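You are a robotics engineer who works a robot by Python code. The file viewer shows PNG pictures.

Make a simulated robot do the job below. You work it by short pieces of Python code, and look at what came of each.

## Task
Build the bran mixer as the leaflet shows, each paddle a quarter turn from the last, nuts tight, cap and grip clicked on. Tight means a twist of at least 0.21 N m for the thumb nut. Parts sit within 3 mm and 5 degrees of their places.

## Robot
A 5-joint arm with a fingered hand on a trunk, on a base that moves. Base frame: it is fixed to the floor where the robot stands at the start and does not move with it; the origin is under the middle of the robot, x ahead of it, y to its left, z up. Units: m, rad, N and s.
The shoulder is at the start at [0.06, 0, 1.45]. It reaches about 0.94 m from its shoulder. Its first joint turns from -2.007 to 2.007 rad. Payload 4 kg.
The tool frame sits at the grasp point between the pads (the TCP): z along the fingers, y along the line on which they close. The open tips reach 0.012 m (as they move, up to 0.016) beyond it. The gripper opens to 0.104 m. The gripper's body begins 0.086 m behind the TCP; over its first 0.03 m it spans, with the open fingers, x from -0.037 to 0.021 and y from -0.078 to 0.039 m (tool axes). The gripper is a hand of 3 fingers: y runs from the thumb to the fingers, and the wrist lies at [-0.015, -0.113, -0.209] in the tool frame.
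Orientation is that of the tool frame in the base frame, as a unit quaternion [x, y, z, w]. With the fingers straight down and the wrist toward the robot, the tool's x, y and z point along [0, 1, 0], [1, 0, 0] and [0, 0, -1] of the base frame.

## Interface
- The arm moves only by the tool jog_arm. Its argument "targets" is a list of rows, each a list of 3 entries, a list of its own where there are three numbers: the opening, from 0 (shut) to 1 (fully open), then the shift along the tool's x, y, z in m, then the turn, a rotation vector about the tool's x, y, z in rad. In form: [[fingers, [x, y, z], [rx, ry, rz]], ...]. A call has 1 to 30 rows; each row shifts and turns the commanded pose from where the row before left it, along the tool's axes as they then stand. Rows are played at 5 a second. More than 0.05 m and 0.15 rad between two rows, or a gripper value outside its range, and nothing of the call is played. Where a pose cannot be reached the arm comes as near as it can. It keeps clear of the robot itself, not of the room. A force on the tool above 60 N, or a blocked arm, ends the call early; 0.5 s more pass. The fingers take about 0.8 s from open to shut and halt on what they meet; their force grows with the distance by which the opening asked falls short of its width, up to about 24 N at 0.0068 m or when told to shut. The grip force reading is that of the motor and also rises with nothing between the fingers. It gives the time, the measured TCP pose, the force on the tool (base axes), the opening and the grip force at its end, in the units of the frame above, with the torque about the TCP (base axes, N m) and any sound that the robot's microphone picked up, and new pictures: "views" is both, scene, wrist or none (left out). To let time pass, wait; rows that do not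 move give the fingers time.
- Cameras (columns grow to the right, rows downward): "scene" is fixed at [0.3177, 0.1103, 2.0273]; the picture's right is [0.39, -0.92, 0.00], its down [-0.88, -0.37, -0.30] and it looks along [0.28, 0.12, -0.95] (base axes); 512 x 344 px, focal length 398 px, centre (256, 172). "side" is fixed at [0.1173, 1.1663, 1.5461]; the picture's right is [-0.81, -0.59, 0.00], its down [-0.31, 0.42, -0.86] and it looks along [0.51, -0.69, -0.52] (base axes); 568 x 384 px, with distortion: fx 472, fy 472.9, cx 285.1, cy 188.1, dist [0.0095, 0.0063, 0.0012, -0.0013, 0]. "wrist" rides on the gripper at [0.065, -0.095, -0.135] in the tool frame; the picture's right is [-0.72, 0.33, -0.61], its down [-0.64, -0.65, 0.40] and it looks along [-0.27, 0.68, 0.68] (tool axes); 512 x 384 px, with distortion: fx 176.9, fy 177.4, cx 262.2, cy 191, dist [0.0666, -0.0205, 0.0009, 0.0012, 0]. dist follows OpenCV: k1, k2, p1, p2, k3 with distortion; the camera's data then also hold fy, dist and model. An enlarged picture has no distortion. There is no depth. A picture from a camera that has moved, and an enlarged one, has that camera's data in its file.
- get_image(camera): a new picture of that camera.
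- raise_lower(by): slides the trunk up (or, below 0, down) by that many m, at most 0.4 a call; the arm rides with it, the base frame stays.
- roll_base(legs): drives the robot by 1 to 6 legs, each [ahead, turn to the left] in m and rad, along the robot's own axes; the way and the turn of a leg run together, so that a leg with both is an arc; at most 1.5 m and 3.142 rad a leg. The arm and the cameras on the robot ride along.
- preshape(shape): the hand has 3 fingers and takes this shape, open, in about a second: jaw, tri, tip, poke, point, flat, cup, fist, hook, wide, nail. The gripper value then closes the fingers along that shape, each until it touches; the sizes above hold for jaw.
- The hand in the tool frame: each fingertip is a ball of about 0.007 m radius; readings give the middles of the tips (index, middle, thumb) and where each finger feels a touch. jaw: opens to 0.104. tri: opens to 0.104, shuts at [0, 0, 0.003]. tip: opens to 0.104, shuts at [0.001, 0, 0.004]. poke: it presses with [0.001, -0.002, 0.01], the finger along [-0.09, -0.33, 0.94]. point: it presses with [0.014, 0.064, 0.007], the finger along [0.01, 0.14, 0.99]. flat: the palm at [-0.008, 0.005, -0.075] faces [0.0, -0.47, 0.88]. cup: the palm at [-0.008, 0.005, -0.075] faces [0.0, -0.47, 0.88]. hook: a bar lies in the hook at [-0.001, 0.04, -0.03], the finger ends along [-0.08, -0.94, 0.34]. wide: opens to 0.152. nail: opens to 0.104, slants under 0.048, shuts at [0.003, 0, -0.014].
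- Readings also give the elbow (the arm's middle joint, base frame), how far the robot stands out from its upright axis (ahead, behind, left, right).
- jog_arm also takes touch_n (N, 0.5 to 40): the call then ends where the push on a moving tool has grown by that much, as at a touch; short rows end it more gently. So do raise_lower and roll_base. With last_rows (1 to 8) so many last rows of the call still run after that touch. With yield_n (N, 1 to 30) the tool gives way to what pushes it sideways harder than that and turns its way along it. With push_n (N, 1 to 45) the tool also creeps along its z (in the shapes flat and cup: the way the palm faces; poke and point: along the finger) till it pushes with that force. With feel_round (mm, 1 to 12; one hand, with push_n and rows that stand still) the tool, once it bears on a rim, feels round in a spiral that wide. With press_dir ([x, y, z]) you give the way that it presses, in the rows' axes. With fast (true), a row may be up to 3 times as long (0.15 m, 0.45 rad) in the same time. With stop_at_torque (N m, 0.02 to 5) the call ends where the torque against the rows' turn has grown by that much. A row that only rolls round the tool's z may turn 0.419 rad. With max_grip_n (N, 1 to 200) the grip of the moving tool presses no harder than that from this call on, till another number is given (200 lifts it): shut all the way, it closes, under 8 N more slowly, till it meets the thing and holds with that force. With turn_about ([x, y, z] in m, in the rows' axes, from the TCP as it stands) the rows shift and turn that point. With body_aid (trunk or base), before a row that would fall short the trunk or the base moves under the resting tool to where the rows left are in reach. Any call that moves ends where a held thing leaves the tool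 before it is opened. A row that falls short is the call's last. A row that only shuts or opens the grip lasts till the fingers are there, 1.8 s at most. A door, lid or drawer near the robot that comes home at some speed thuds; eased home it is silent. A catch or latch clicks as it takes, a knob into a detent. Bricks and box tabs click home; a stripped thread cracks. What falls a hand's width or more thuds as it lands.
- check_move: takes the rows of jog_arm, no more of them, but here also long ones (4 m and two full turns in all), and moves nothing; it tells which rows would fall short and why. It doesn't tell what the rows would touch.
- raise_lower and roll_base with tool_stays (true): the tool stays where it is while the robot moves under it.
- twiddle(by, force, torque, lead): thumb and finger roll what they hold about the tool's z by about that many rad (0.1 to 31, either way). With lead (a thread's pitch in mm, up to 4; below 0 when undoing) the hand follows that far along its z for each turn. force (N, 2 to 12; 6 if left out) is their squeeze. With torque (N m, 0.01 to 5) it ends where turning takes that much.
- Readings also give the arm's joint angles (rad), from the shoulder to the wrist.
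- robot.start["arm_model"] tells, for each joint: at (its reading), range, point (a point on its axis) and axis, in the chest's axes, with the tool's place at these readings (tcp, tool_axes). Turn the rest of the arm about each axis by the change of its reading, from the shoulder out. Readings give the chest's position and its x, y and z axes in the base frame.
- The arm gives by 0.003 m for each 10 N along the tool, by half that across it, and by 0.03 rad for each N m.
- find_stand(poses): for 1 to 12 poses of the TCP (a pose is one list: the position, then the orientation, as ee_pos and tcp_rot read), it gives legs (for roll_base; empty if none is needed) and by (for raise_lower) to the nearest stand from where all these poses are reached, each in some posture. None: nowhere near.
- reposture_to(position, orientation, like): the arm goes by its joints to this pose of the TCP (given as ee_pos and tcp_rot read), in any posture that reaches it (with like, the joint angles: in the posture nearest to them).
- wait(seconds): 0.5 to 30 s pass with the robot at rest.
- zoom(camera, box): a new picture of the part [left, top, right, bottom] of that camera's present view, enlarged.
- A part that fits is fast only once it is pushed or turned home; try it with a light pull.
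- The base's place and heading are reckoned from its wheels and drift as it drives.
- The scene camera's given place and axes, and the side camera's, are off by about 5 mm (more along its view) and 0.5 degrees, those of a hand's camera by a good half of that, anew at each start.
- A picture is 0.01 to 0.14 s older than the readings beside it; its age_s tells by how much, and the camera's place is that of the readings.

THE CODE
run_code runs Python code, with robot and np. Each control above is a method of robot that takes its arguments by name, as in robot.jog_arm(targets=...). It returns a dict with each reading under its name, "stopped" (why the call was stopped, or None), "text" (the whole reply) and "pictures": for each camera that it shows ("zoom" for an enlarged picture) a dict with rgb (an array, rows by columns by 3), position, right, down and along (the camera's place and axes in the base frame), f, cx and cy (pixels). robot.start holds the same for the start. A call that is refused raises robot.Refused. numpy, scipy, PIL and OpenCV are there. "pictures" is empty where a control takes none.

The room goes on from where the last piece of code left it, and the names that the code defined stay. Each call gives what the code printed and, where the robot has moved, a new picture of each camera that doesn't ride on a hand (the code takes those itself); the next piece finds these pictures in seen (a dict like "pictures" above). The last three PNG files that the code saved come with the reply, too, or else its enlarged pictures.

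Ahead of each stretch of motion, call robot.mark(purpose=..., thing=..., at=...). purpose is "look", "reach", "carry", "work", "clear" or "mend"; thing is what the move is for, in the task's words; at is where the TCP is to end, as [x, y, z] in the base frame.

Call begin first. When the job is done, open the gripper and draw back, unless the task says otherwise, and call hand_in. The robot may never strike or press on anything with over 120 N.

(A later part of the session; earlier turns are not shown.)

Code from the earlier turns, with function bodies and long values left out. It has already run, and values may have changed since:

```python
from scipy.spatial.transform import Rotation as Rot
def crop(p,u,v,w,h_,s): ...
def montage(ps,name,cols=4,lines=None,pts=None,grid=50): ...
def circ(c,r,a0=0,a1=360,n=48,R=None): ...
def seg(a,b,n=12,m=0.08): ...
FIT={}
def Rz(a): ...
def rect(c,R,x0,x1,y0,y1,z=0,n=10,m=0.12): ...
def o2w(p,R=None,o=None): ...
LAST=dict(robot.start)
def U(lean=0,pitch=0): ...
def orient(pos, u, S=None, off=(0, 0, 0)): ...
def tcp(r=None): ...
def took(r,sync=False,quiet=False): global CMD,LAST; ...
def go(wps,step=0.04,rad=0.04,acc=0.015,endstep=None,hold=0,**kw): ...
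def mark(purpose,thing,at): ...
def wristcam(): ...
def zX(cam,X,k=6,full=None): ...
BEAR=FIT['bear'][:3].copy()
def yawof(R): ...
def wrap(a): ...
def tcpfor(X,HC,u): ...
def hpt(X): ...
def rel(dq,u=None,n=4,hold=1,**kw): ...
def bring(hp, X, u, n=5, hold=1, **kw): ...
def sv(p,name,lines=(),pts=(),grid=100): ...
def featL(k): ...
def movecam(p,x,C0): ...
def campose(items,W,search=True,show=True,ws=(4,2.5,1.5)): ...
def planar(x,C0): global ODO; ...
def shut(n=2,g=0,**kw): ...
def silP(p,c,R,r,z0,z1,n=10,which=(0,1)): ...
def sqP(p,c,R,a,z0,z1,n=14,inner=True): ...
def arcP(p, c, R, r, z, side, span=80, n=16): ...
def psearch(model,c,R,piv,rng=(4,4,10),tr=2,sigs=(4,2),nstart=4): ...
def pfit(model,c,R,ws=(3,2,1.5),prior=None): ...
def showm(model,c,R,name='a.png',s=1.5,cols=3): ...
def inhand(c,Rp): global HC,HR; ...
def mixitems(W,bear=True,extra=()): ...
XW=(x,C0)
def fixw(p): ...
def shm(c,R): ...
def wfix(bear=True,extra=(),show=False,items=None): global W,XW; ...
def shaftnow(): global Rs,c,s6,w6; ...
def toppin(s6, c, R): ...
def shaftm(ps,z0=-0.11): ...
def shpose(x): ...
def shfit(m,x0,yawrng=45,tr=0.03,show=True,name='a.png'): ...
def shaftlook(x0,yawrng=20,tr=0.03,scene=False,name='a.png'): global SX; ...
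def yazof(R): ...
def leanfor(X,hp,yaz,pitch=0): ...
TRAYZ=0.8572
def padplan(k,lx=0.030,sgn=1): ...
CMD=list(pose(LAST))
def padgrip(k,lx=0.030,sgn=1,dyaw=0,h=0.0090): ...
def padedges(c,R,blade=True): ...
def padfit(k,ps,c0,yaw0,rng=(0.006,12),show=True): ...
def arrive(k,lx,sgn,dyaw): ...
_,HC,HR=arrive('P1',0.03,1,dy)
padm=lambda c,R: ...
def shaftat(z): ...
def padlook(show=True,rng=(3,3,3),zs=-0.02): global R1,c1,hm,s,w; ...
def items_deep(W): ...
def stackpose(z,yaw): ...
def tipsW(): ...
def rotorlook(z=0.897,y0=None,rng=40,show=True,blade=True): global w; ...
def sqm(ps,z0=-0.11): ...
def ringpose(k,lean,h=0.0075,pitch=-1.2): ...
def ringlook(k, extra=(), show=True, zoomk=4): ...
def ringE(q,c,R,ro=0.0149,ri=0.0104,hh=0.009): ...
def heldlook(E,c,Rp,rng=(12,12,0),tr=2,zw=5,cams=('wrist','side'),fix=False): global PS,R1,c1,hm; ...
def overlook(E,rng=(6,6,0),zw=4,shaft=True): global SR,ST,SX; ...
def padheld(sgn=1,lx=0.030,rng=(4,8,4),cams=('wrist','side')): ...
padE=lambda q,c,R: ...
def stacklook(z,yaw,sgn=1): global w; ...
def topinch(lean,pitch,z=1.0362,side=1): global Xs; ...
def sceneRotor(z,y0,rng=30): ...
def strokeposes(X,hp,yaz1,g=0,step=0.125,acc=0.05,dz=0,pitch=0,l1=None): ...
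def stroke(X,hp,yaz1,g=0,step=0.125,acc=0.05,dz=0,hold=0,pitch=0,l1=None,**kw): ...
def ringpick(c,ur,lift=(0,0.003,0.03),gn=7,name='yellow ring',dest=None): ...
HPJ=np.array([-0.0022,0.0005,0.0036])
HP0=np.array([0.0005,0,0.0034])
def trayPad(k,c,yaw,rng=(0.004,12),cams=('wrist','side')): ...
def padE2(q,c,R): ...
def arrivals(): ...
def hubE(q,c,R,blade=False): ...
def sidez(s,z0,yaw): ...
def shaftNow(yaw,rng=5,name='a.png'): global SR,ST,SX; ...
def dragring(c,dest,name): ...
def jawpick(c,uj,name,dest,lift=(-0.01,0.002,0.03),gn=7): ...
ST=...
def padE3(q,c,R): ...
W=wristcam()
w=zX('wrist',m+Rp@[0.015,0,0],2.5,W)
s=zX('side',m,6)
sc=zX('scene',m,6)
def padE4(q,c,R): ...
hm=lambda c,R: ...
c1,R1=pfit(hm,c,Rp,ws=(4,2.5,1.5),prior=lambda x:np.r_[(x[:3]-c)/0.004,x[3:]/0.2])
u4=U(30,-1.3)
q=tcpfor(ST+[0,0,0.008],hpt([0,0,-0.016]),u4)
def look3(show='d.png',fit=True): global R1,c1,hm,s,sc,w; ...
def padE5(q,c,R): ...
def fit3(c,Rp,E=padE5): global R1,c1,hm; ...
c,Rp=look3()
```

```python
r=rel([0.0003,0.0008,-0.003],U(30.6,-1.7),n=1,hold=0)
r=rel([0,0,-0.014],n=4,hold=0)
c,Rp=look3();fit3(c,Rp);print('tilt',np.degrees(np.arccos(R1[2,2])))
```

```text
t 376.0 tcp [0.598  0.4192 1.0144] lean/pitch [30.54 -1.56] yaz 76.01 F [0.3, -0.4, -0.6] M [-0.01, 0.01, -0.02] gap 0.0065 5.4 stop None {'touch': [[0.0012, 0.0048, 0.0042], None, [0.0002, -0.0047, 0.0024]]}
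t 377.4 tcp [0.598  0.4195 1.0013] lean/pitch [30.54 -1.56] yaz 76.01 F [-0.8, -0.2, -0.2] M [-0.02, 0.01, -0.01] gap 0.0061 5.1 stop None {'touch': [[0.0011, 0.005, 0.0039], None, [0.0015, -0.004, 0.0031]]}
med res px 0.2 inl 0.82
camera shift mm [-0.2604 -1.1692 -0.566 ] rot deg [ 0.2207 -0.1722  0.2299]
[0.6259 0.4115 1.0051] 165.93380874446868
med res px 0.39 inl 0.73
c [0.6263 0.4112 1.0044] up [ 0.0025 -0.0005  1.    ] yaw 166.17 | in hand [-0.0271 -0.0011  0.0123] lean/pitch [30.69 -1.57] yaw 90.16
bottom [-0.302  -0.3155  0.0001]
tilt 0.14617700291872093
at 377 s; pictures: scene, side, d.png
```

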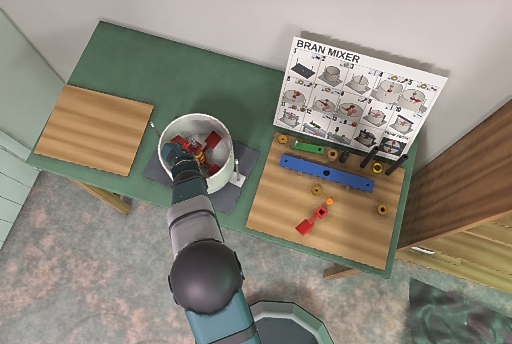

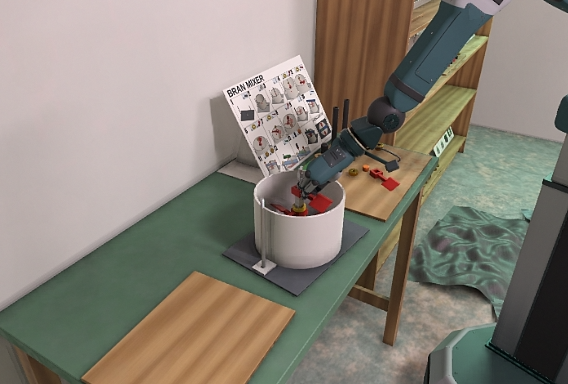

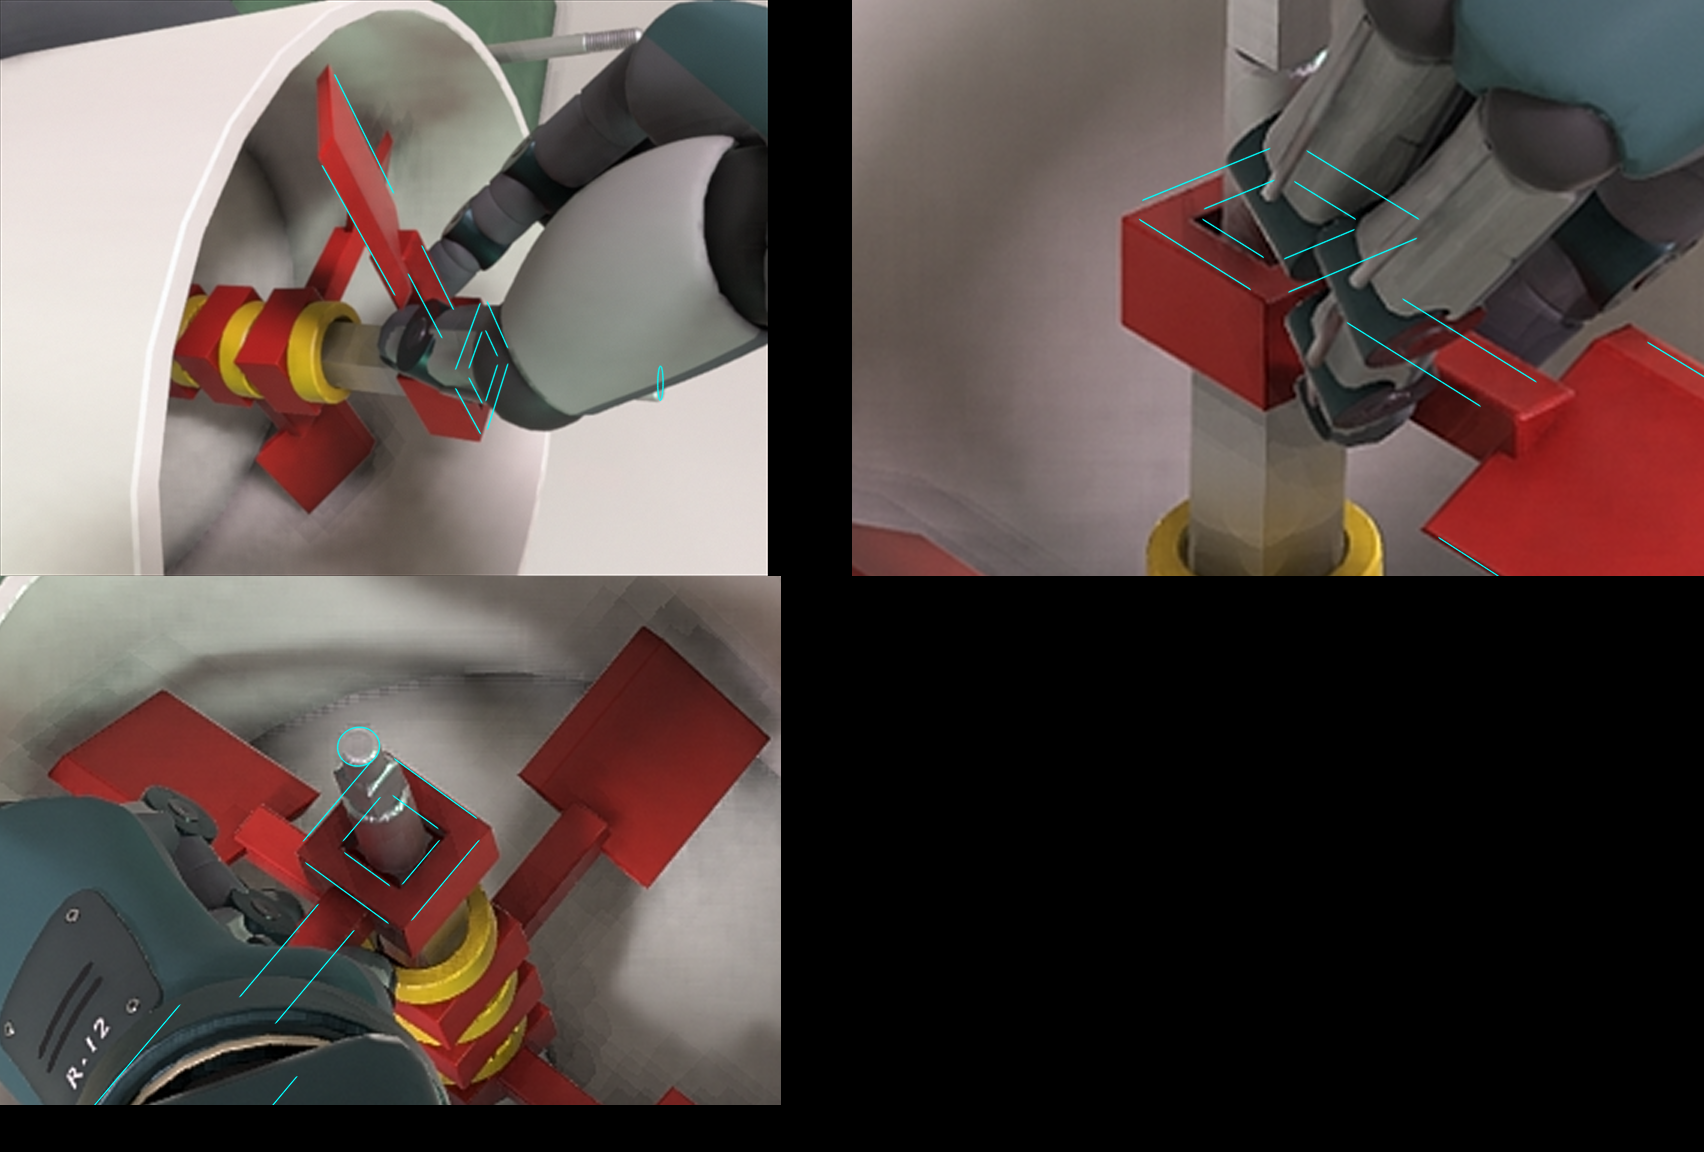

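```python
r=rel([0.0002,0.0002,-0.0328],n=5,hold=0,touch_n=3.5)
mark('clear','paddle 4',[0.598,0.42,1.06])
r=shut(1,g=0.25)
s=zX('side',np.array([BEAR[0],BEAR[1],0.97]),6);sc=zX('scene',np.array([BEAR[0],BEAR[1],0.97]),6)
c=np.array([BEAR[0],BEAR[1],0.972])
montage([crop(s,284,192,284,192,3),crop(sc,256,172,340,230,2.5)],'d.png',cols=2,lines=padedges(c,Rz(np.radians(166.5))),grid=0)
```

```text
t 379.3 tcp [0.598  0.4187 0.969 ] lean/pitch [30.54 -1.56] yaz 76.01 F [0.2, -0.6, 0.3] M [-0.03, -0.03, 0.0] gap 0.0061 5.5 stop None {'touch': [[0.0004, 0.0055, 0.0035], None, [0.0012, -0.0048, 0.0036]]}
t 380.8 tcp [0.598  0.4188 0.9691] lean/pitch [30.54 -1.56] yaz 76.01 F [1.1, -0.3, 0.1] M [-0.01, 0.01, 0.0] gap 0.0255 0.0 stop None {}
at 381 s; pictures: scene, side, d.png
```

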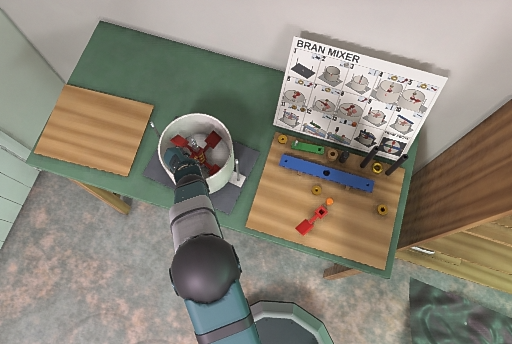

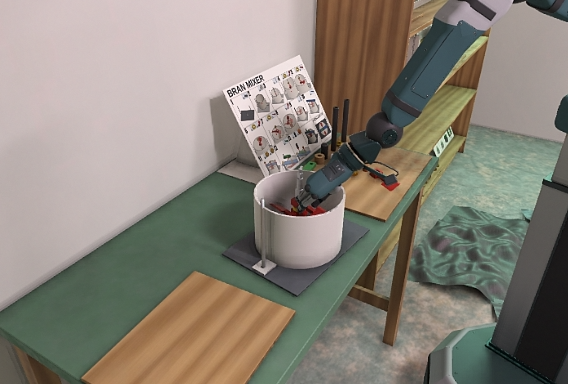

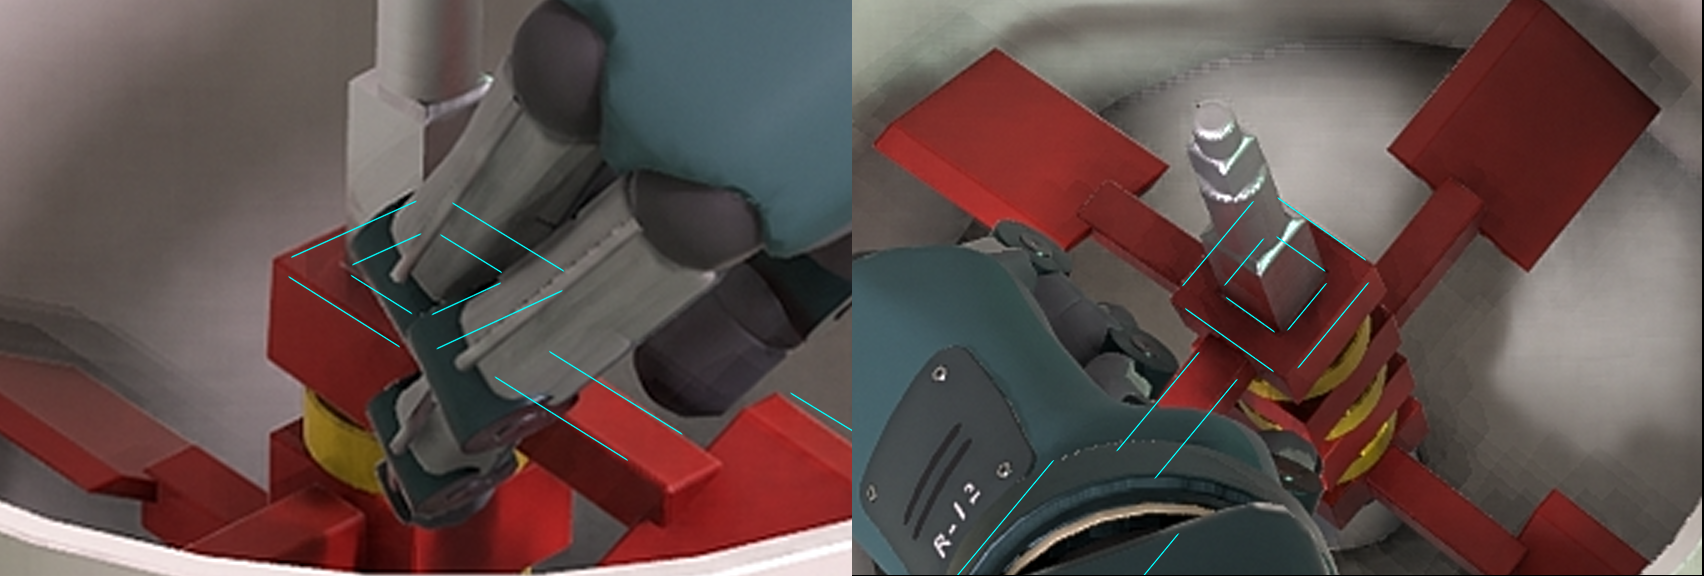

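```python
p0,R0=o2w(*CMD);u0=R0.T@[0,0,-1.]
Xs=shaftat(1.0362);us=U(26,10);qs=tcpfor(Xs,HP0,us)
mark('reach','shaft',qs)
r=go([([p0[0],p0[1],1.041],U(28,5),0.28),(qs,us,0.28)],step=0.03,rad=0.012,acc=0.01,endstep=0.005)
T_=tipsW();d=Xs-(T_[0]+T_[2])/2;print(d*1000)
mark('work','shaft',tcpfor(Xs,HP0,U(-26,10)))
if np.linalg.norm(d)>0.002:r=rel(d*0.6,n=1,hold=0)
r=shut(2,g=0,max_grip_n=10)
T_=tipsW();print((Xs-(T_[0]+T_[2])/2)*1000,LAST['fingertips'])
if LAST['finger_gap']>0.005 and LAST['finger_force']>7:
    f=np.array(LAST['fingertips']);hp=(f[0]+f[2])/2
    r=stroke(np.array([BEAR[0],BEAR[1],1.0355]),hp,np.radians(3),pitch=10)
    print(LAST['fingertips'])
    d4=rotorlook(0.972,np.radians(94),15)
```

```text
t 382.7 tcp [0.6246 0.4128 1.0389] lean/pitch [25.78 10.15] yaz 77.99 F [0.9, 0.3, -0.4] M [0.0, 0.0, 0.0] gap 0.0272 0.0 stop None {}
[ 0.8787 -0.4206  0.2671]
t 384.6 tcp [0.6243 0.4133 1.0387] lean/pitch [25.89 10.13] yaz 77.98 F [-0.2, 0.6, 0.3] M [0.1, -0.02, -0.02] gap 0.0068 9.7 stop None {'touch': [[0.0017, 0.0023, 0.0053], None, [-0.0002, -0.0065, 0.0006]]}
[2.7126 1.6643 0.489 ] [[0.0009, 0.0073, 0.0044], [-0.0087, -0.003, -0.0545], [0.0014, -0.0127, 0.0023]]
t 388.2 tcp [0.6294 0.4083 1.0373] lean/pitch [-22.55   9.99] yaz 3.07 F [1.3, -0.7, 2.2] M [0.02, -0.04, 0.0] gap 0.004 10.2 stop None {'touch': [[0.0, 0.0025, 0.0032], None, [0.0007, -0.0082, 0.0033]]}
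[[0.0016, 0.0063, 0.0036], [-0.0089, -0.0031, -0.0588], [0.0, -0.013, 0.0027]]
med res px 0.4 inl 0.76
paddle dir 107.9 off mm [ 0.1676 -0.2593]
at 388 s; pictures: scene, side, a.png
```

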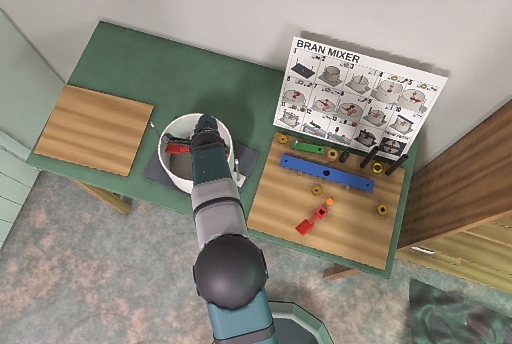

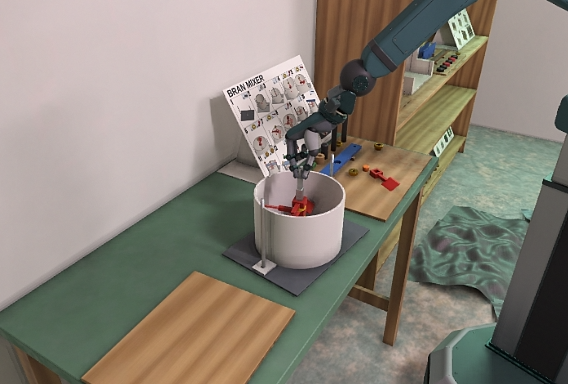

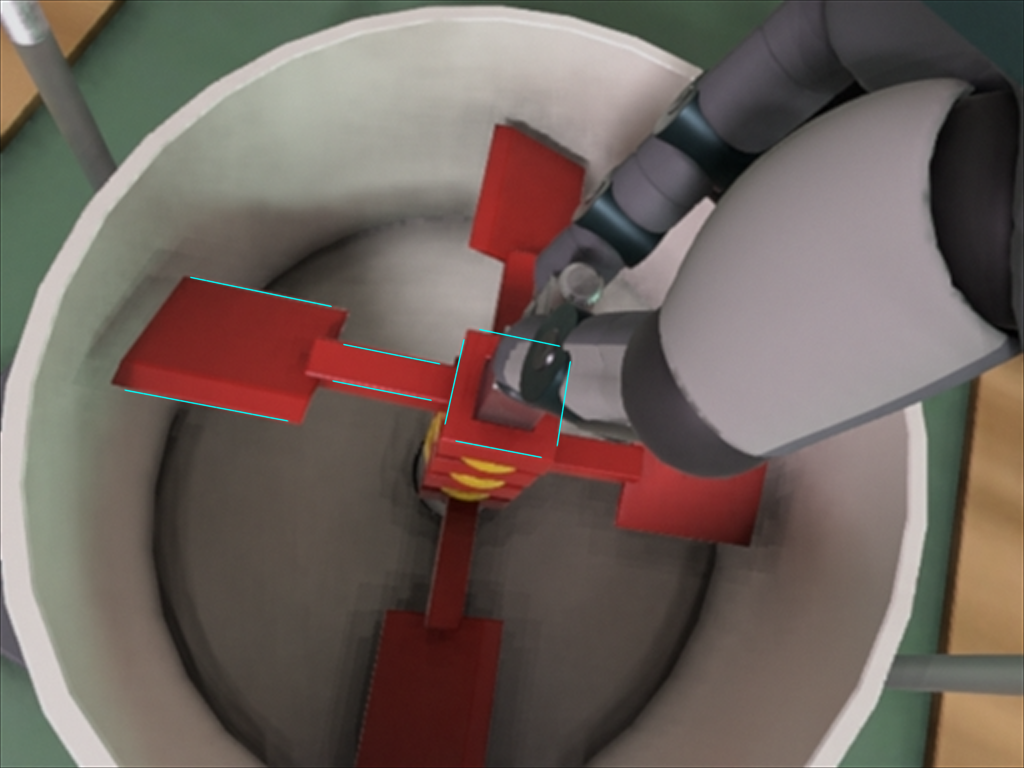

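```python
f=np.array(LAST['fingertips']);hp=(f[0]+f[2])/2
r=stroke(np.array([BEAR[0],BEAR[1],1.0362]),hp,np.radians(-15.5),pitch=15)
mark('clear','shaft',tcp()[0]+[0,0,0.04])
r=shut(1,g=0.3)
d4=rotorlook(0.972,np.radians(91),15)
x=wfix(bear=False,extra=['nut1'])
ps=[zX('side',BEAR+[0,0,0.115],6),zX('scene',BEAR+[0,0,0.12],6)]
def sqtop(ps):
    def m(c,R):
        out=[]
        for q in ps:
            L=silP(q,c,R,0.006,-0.028,-0.05,10)+sqP(q,c,R,0.007,-0.056,-0.072,10,True)+silP(q,c,R,0.004,-0.002,-0.009,6)
            out+=[(q,Q) for Q in L]
        return out
    return m
SX=shfit(sqtop(ps[:1]+[fixw(zX('wrist',BEAR+[0,0,0.14],4,W))]),[0,0,d4,1.052],6,0.03,name='b.png');SX[3]=1.052;ST,SR=shpose(SX)
```

```text
t 389.7 tcp [0.6298 0.4089 1.037 ] lean/pitch [-42.81  14.84] yaz -15.4 F [-0.4, -1.0, -0.1] M [-0.05, -0.09, -0.03] gap 0.0054 9.9 stop None {'touch': [[0.0008, 0.0015, 0.0039], None, [0.0019, -0.0082, 0.0014]]}
t 391.1 tcp [0.6295 0.4092 1.0373] lean/pitch [-42.7   14.97] yaz -15.54 F [-0.6, 0.2, -0.8] M [0.0, -0.01, 0.02] gap 0.0327 0.0 stop None {}
med res px 0.34 inl 0.69
paddle dir 87.4 off mm [-0.4368  0.4643]
med res px 0.22 inl 0.75
camera shift mm [ 0.0397 -2.9456 -2.5008] rot deg [ 0.5124 -0.254  -0.0086]
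med res px 0.24 inl 0.66
shaft top [0.6279 0.4097 1.052 ] off mm [ 1.5219 -1.5591] tilt deg [ 0.47 -0.49] yaw 86.48
at 391 s; pictures: scene, side, a.png, b.png
```

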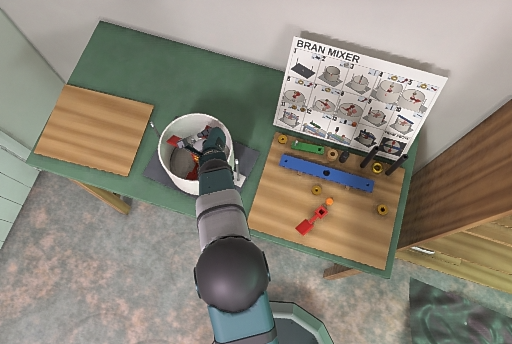

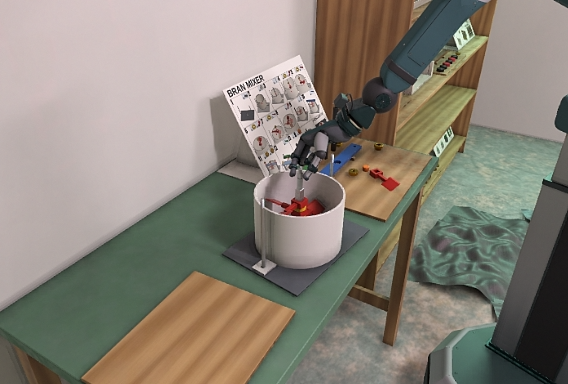

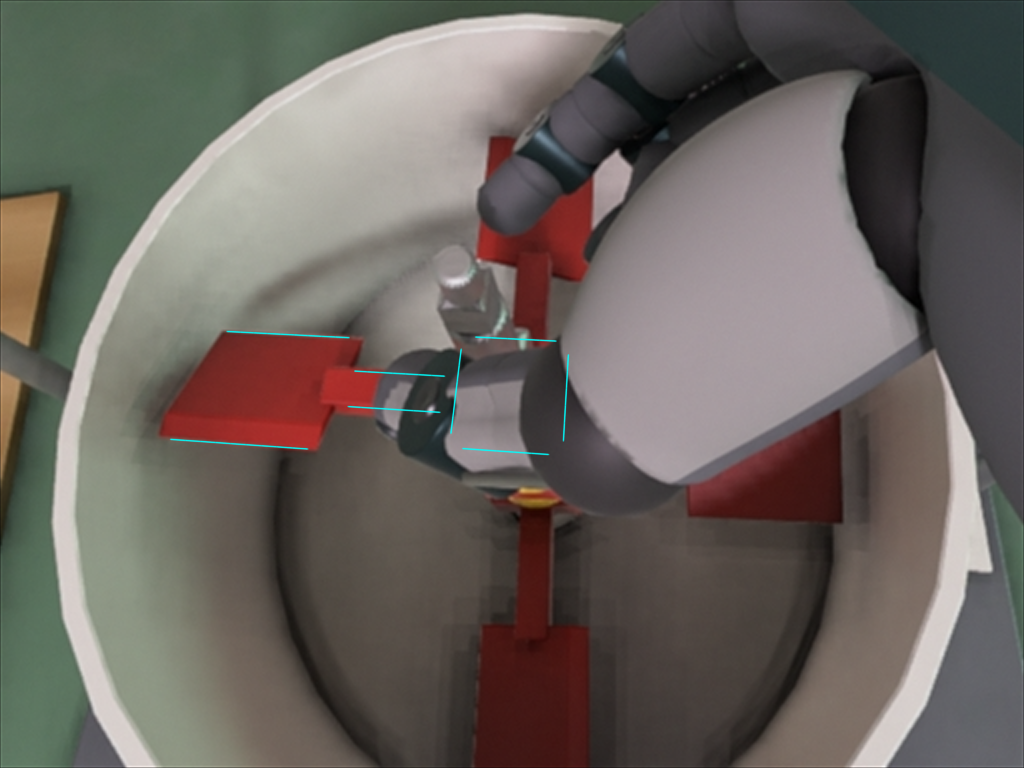

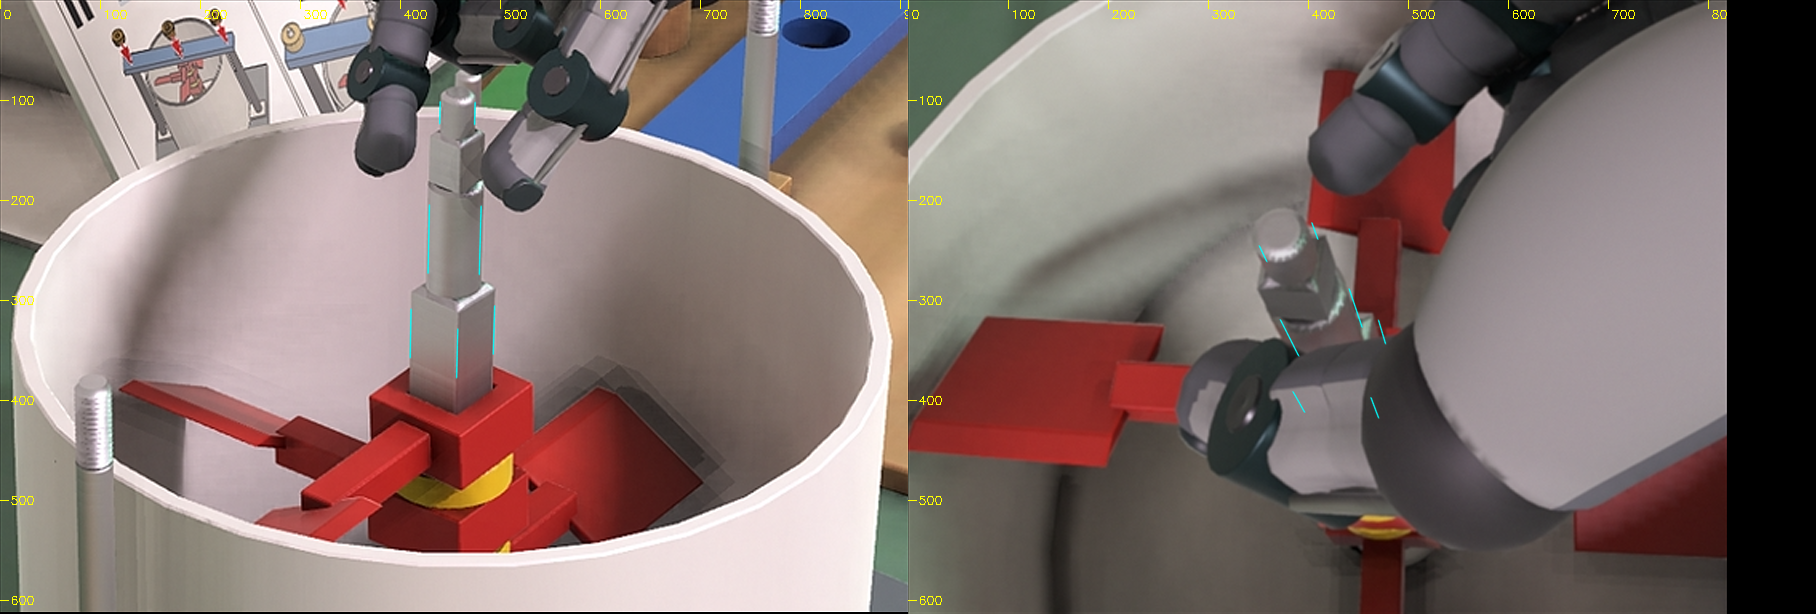

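```python
ROTQ=np.radians(86.8)
IDX=np.array([0.0,0.0586,0.0022]);ud=U(1.5,2.5)
c4=FIT['ring4'][:3].copy();qd=tcpfor(np.array([c4[0],c4[1],0.8668]),IDX,ud);ef=orient(qd,ud)[:,1]*[1,1,0];ef/=np.linalg.norm(ef);print(qd,ef)
p0=o2w(*CMD)[0]
mark('reach','yellow ring 4',qd)
r=go([(p0+[0,0,0.047],U(-37,13),0.4),([0.635,0.22,1.085],U(-12,6),0.8),([0.66,-0.04,0.97],ud,0.98),(qd-ef*0.085+[0,0,0.045],ud,0.98),(qd-ef*0.055+[0,0,0.035],ud,0.98)],step=0.045,rad=0.04,acc=0.015,endstep=0.006,hold=0)
c=ringlook('ring4',zoomk=3);print(LAST['fingertips'])
W=wristcam();w=zX('wrist',c4+[0,0,0.04],2,W)
L=[Q for k in('sl1','sl2') for Q in silP(w,FIT[k][:3],np.eye(3),0.009,-0.148,0,12)]
sv(crop(w,256,192,512,384,2),'b.png',lines=L,grid=0);
```

```text
[ 0.7623 -0.0921  0.8716] [ 0.9967 -0.0808 -0.    ]
t 395.3 tcp [ 0.7058 -0.0887  0.9064] lean/pitch [1.66 2.93] yaz -4.83 F [0.7, -0.5, 0.1] M [-0.01, 0.03, -0.02] gap 0.0978 0.1 stop None {}
med res px 0.27 inl 0.98
ring4 seen at [ 0.8206 -0.0954] off mm [0.0567 1.4403]
[[0.0002, 0.0571, 0.0027], [-0.008, -0.0042, -0.0465], [-0.0002, -0.058, 0.0019]]
at 395 s; pictures: scene, side, a.png, b.png
```

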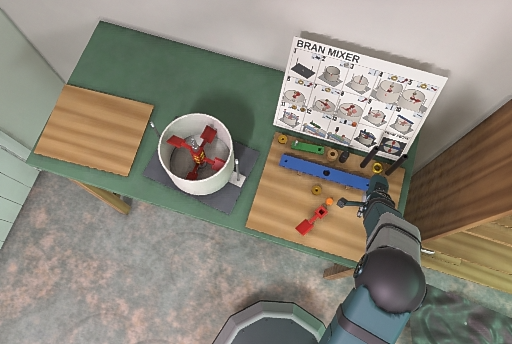

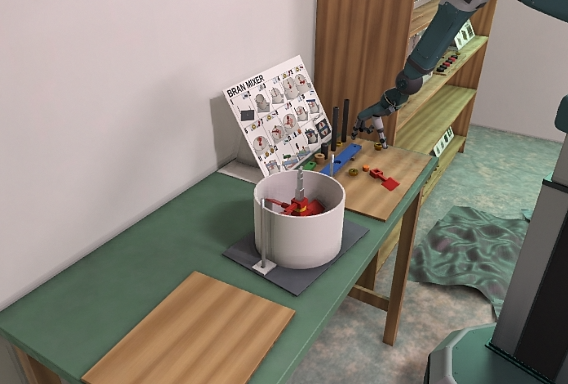

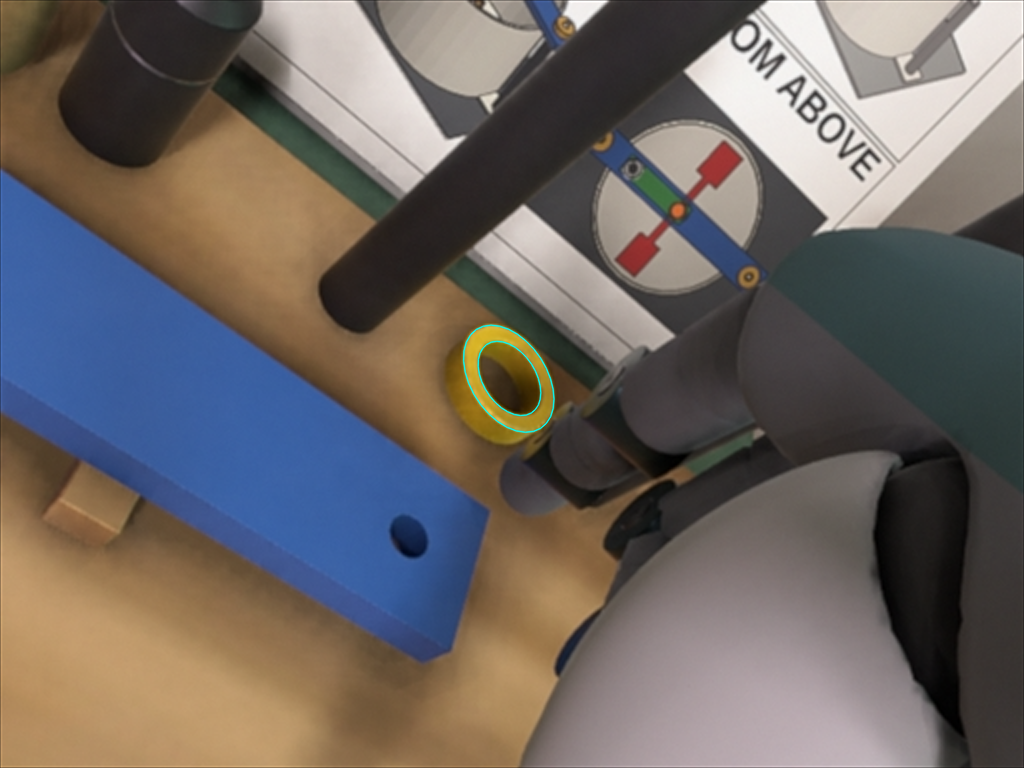

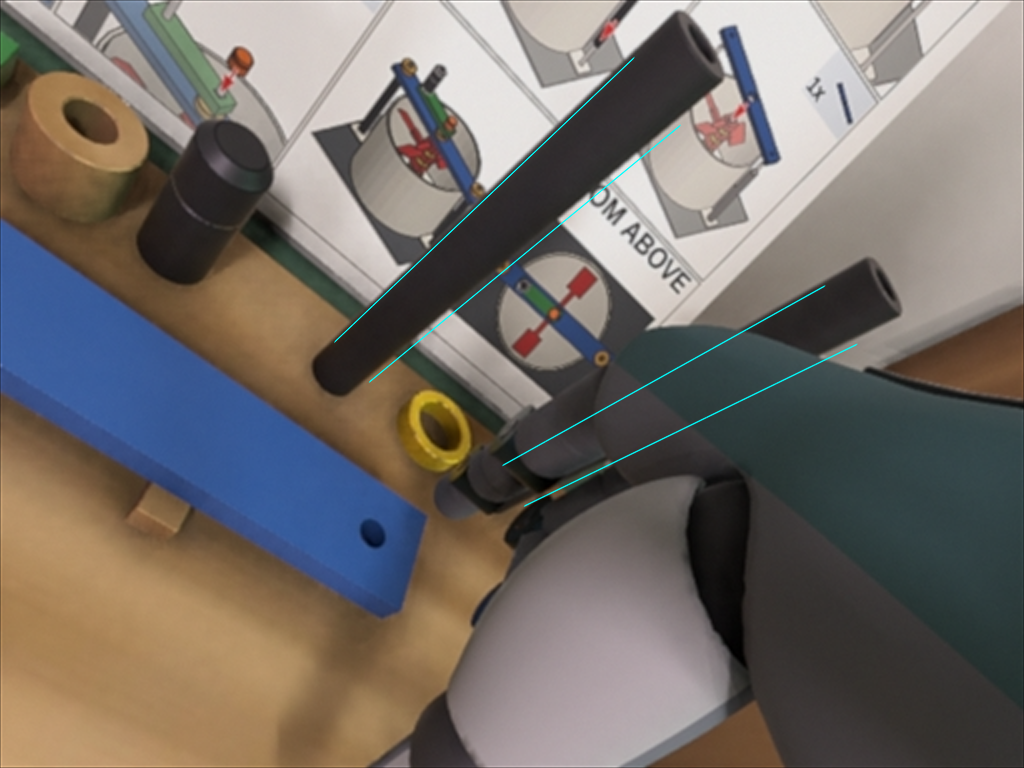

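```python
IDX=np.array(LAST['fingertips'][0]);X=np.array([c[0]-0.001,c[1]-0.0005,0.8668])
r=bring(IDX,X+[0,0,0.017],ud,n=8,hold=0)
print((tipsW()[0]-X)*1000)
r=bring(IDX,X+[0,0,-0.001],ud,n=3,hold=0,touch_n=2.5)
print((tipsW()[0]-X)*1000)
W=wristcam();w=zX('wrist',c4+[0,0,0.04],1.8,W);s=zX('side',c4+[0,0,0.06],6)
montage([crop(w,256,192,512,384,1.7),crop(s,284,192,568,384,1.7)],'d.png',cols=2,grid=0)
```

```text
t 397.1 tcp [ 0.7645 -0.0903  0.8912] lean/pitch [1.5  2.94] yaz -4.66 F [0.5, -0.3, 0.0] M [0.01, 0.04, 0.01] gap 0.0978 0.1 stop None {}
[ 3.0815  0.683  17.9956]
t 398.5 tcp [ 0.7623 -0.0911  0.8698] lean/pitch [1.41 2.86] yaz -4.66 F [-0.3, 0.0, 0.1] M [0.01, 0.0, -0.01] gap 0.0978 0.0 stop None {}
[ 0.8907 -0.1095 -3.3256]
at 398 s; pictures: scene, side, d.png
```

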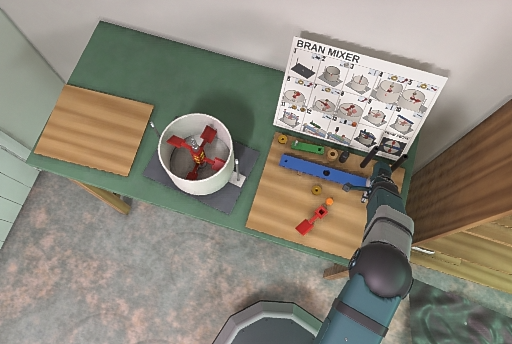

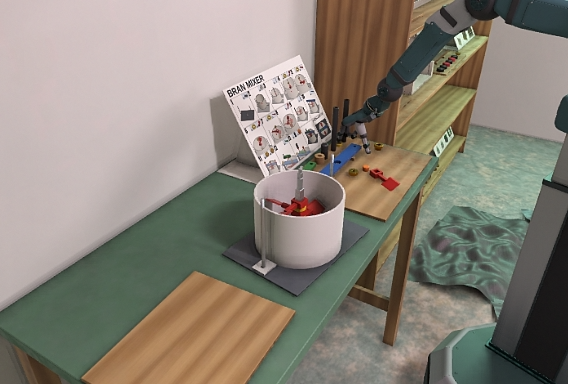

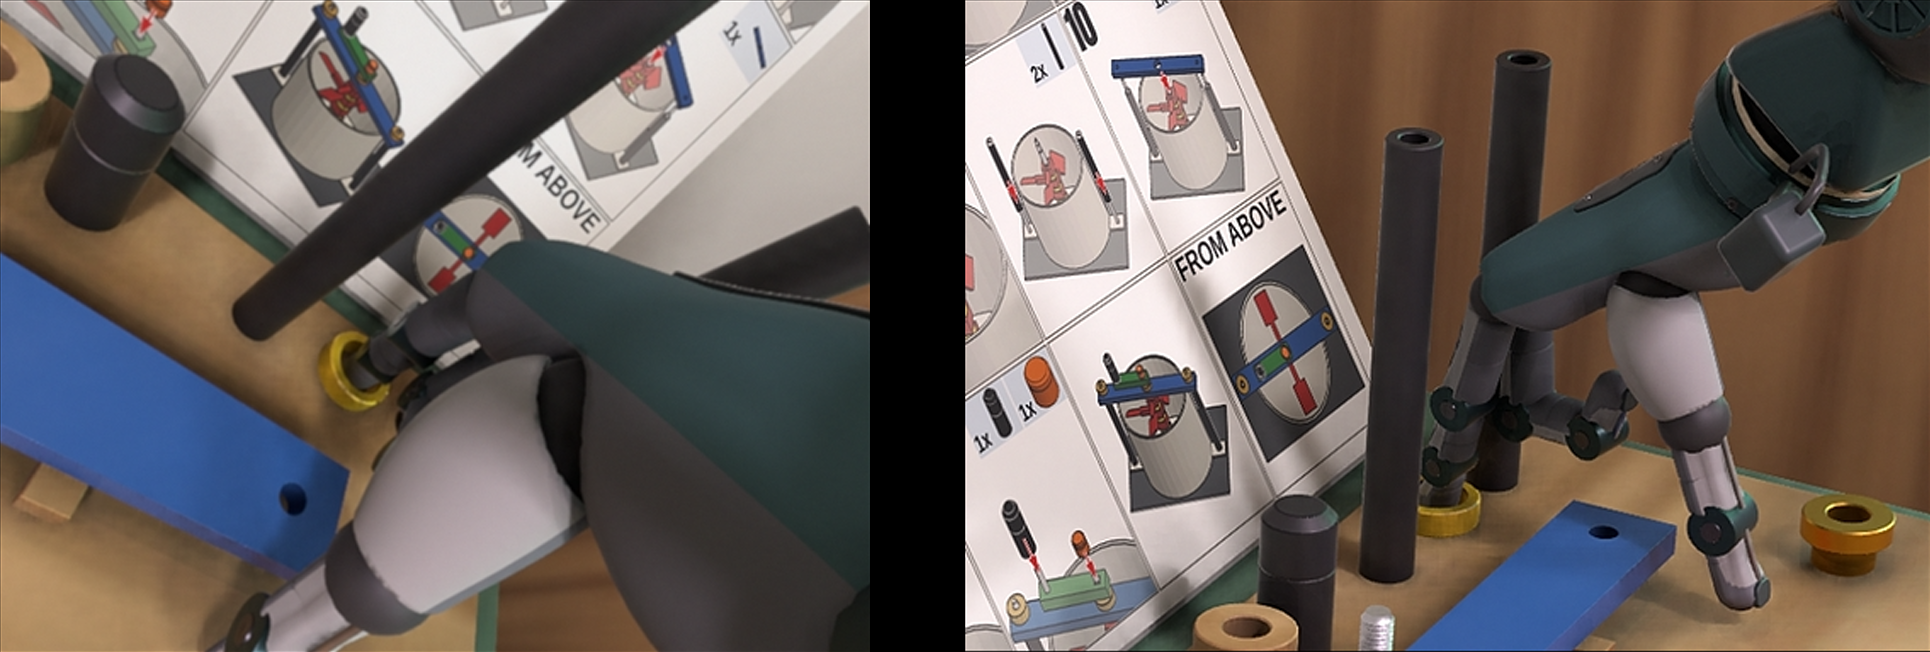

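```python
pc,Rc=o2w(*CMD);off=(pc+Rc@IDX)-tipsW()[0];off[:2]*=0.3
wp=[(tcpfor(np.array([x_,y_,0.8655])+off,IDX,ud),ud) for x_,y_ in((0.796,-0.098),(0.784,-0.118),(0.755,-0.157))]
mark('work','yellow ring 4',wp[-1][0])
r=go(wp,step=0.011,rad=0.012,acc=0.004,endstep=0.004)
p0=o2w(*CMD)[0];e=np.array([-0.6,-0.8,0])
mark('reach','yellow ring 4',[0.757,-0.154,0.869])
r=go([(p0-e*0.002+[0,0,0.004],ud),(p0-e*0.003+[0,0,0.036],ud)],step=0.02,rad=0.003,acc=0.008,endstep=0.008)
r=took(robot.preshape(shape='jaw'));GRIP=1.0
uj=U(-1,0);FIT['ring4'][:2]=(0.757,-0.155);qr=tcpfor(np.array([0.757,-0.155,TRAYZ+0.0072]),HPJ,uj)
r=go([(qr+[-0.03,0.006,0.04],U(-1,1),0.36),(qr+[-0.004,0,0.03],uj,0.36)],step=0.02,rad=0.02,acc=0.007,endstep=0.006,hold=0)
print(LAST['fingertips']);c=ringlook('ring4')
```

```text
t 400.7 tcp [ 0.6992 -0.1457  0.8721] lean/pitch [1.5  2.14] yaz -10.42 F [0.4, -0.4, 0.0] M [0.0, 0.04, -0.03] gap 0.0978 0.0 stop None {}
t 401.9 tcp [ 0.6996 -0.1442  0.9068] lean/pitch [1.42 2.23] yaz -10.17 F [-0.8, -0.2, 0.2] M [0.0, -0.01, 0.01] gap 0.0978 0.1 stop None {}
t 402.8 tcp [ 0.6997 -0.1441  0.9069] lean/pitch [1.51 2.31] yaz -10.17 F [0.6, -0.3, 0.4] M [-0.01, -0.02, -0.01] gap 0.0931 0.0 stop None {}
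t 405.3 tcp [ 0.7531 -0.1521  0.8963] lean/pitch [-0.88  0.19] yaz -13.49 F [0.7, 0.7, 0.5] M [0.04, 0.02, 0.0] gap 0.0407 0.8 stop None {}
[[0.0054, 0.0247, 0.0038], [-0.0108, 0.0267, 0.003], [-0.0006, -0.0264, 0.0034]]
med res px 0.28 inl 0.83
ring4 seen at [ 0.7562 -0.1539] off mm [-0.7591  1.0746]
at 405 s; pictures: scene, side, a.png
```

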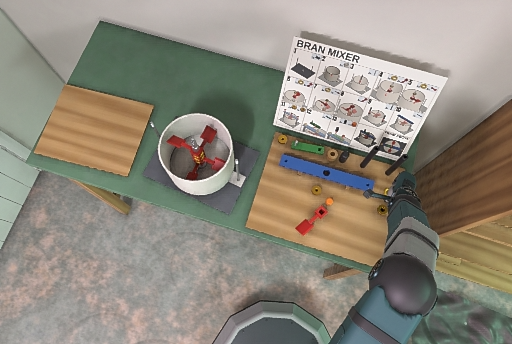

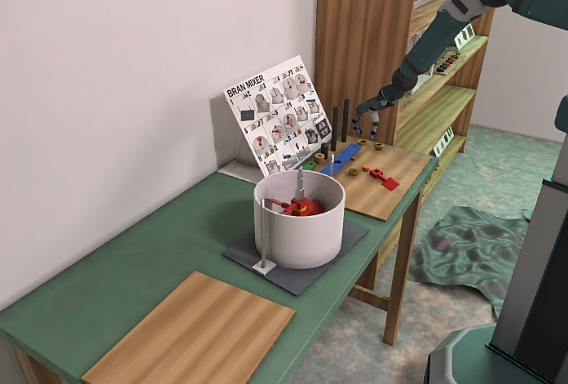

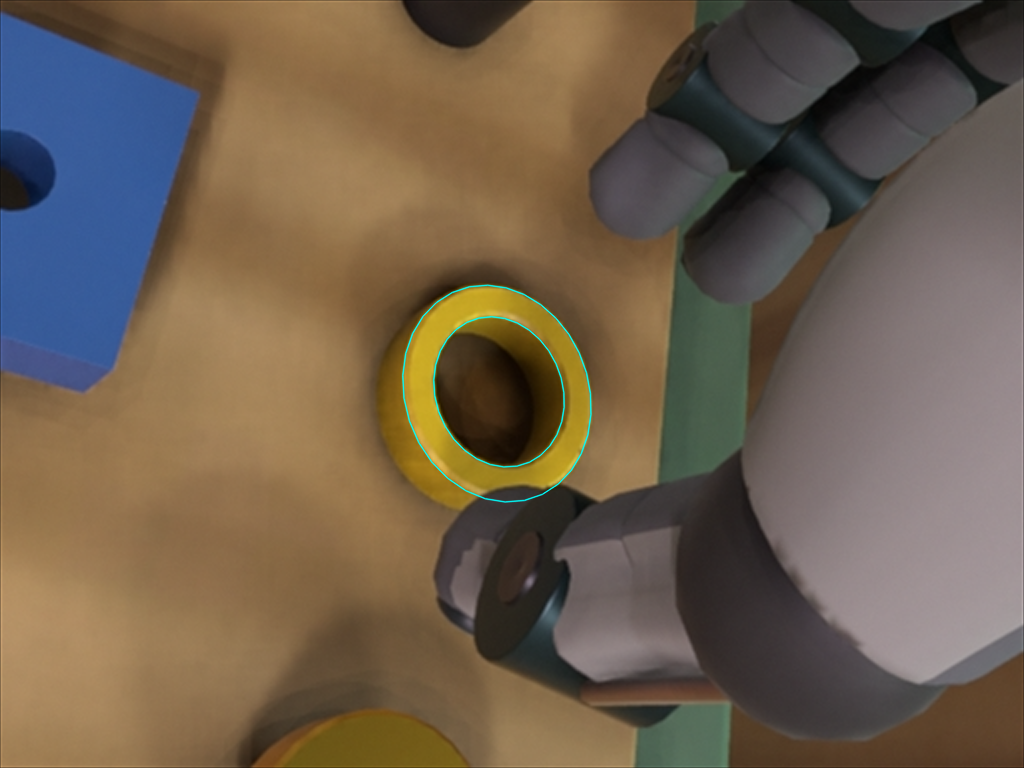

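```python
jawpick(c+[-0.0008,0,0],uj,'yellow ring 4',[BEAR[0],BEAR[1],0.984])
```

```text
t 406.3 tcp [ 0.7533 -0.151   0.8756] lean/pitch [-1.04  0.2 ] yaz -13.48 F [0.6, -0.5, 0.1] M [-0.02, 0.01, 0.01] gap 0.0386 0.0 stop None {}
t 407.8 tcp [ 0.7577 -0.1527  0.8687] lean/pitch [-0.97  0.11] yaz -13.49 F [-0.7, 0.2, 2.8] M [0.04, -0.04, 0.04] gap 0.0371 0.1 stop stopped in row 3: the force on the tool changed by as much as was asked; the commanded pose now lies on the row's line, as far along as the tool got {'touch': [[0.0102, 0.0266, 0.0116], [-0.013, 0.023, 0.0122], None]}
[np.float64(0.8647), np.float64(0.8643), np.float64(0.8656)] [-0.0018 -0.0019  0.0043]
t 409.1 tcp [ 0.7575 -0.1527  0.8689] lean/pitch [-0.89  0.02] yaz -13.49 F [-1.8, -0.7, 3.9] M [0.0, -0.07, 0.03] gap 0.0186 7.4 stop None {'touch': [[0.0058, 0.0144, 0.0078], [-0.0079, 0.0121, 0.0033], [-0.0009, -0.0168, 0.002]]}
[[0.0059, 0.0161, 0.0054], [-0.0106, 0.0162, 0.004], [-0.0003, -0.0209, 0.003]]
t 410.6 tcp [ 0.7463 -0.1499  0.8994] lean/pitch [-0.97  0.11] yaz -13.49 F [-0.2, -0.5, -0.5] M [-0.03, 0.04, 0.02] gap 0.0192 5.3 stop None {'touch': [[0.0037, 0.0116, 0.0042], [-0.0082, 0.0117, 0.0037], [-0.0007, -0.0159, 0.0029]]}
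[[0.0072, 0.0157, 0.0046], [-0.0106, 0.0162, 0.004], [-0.0003, -0.0209, 0.003]]
med res px 0.49 inl 0.63
c [ 0.7445 -0.1513  0.8965] up [0.0135 0.0199 0.9997] yaw 1.02 | in hand [-0.0018 -0.0013  0.0029] lean/pitch [-2.25 -0.37] yaw 14.51
at 411 s; pictures: scene, side, a.png
```

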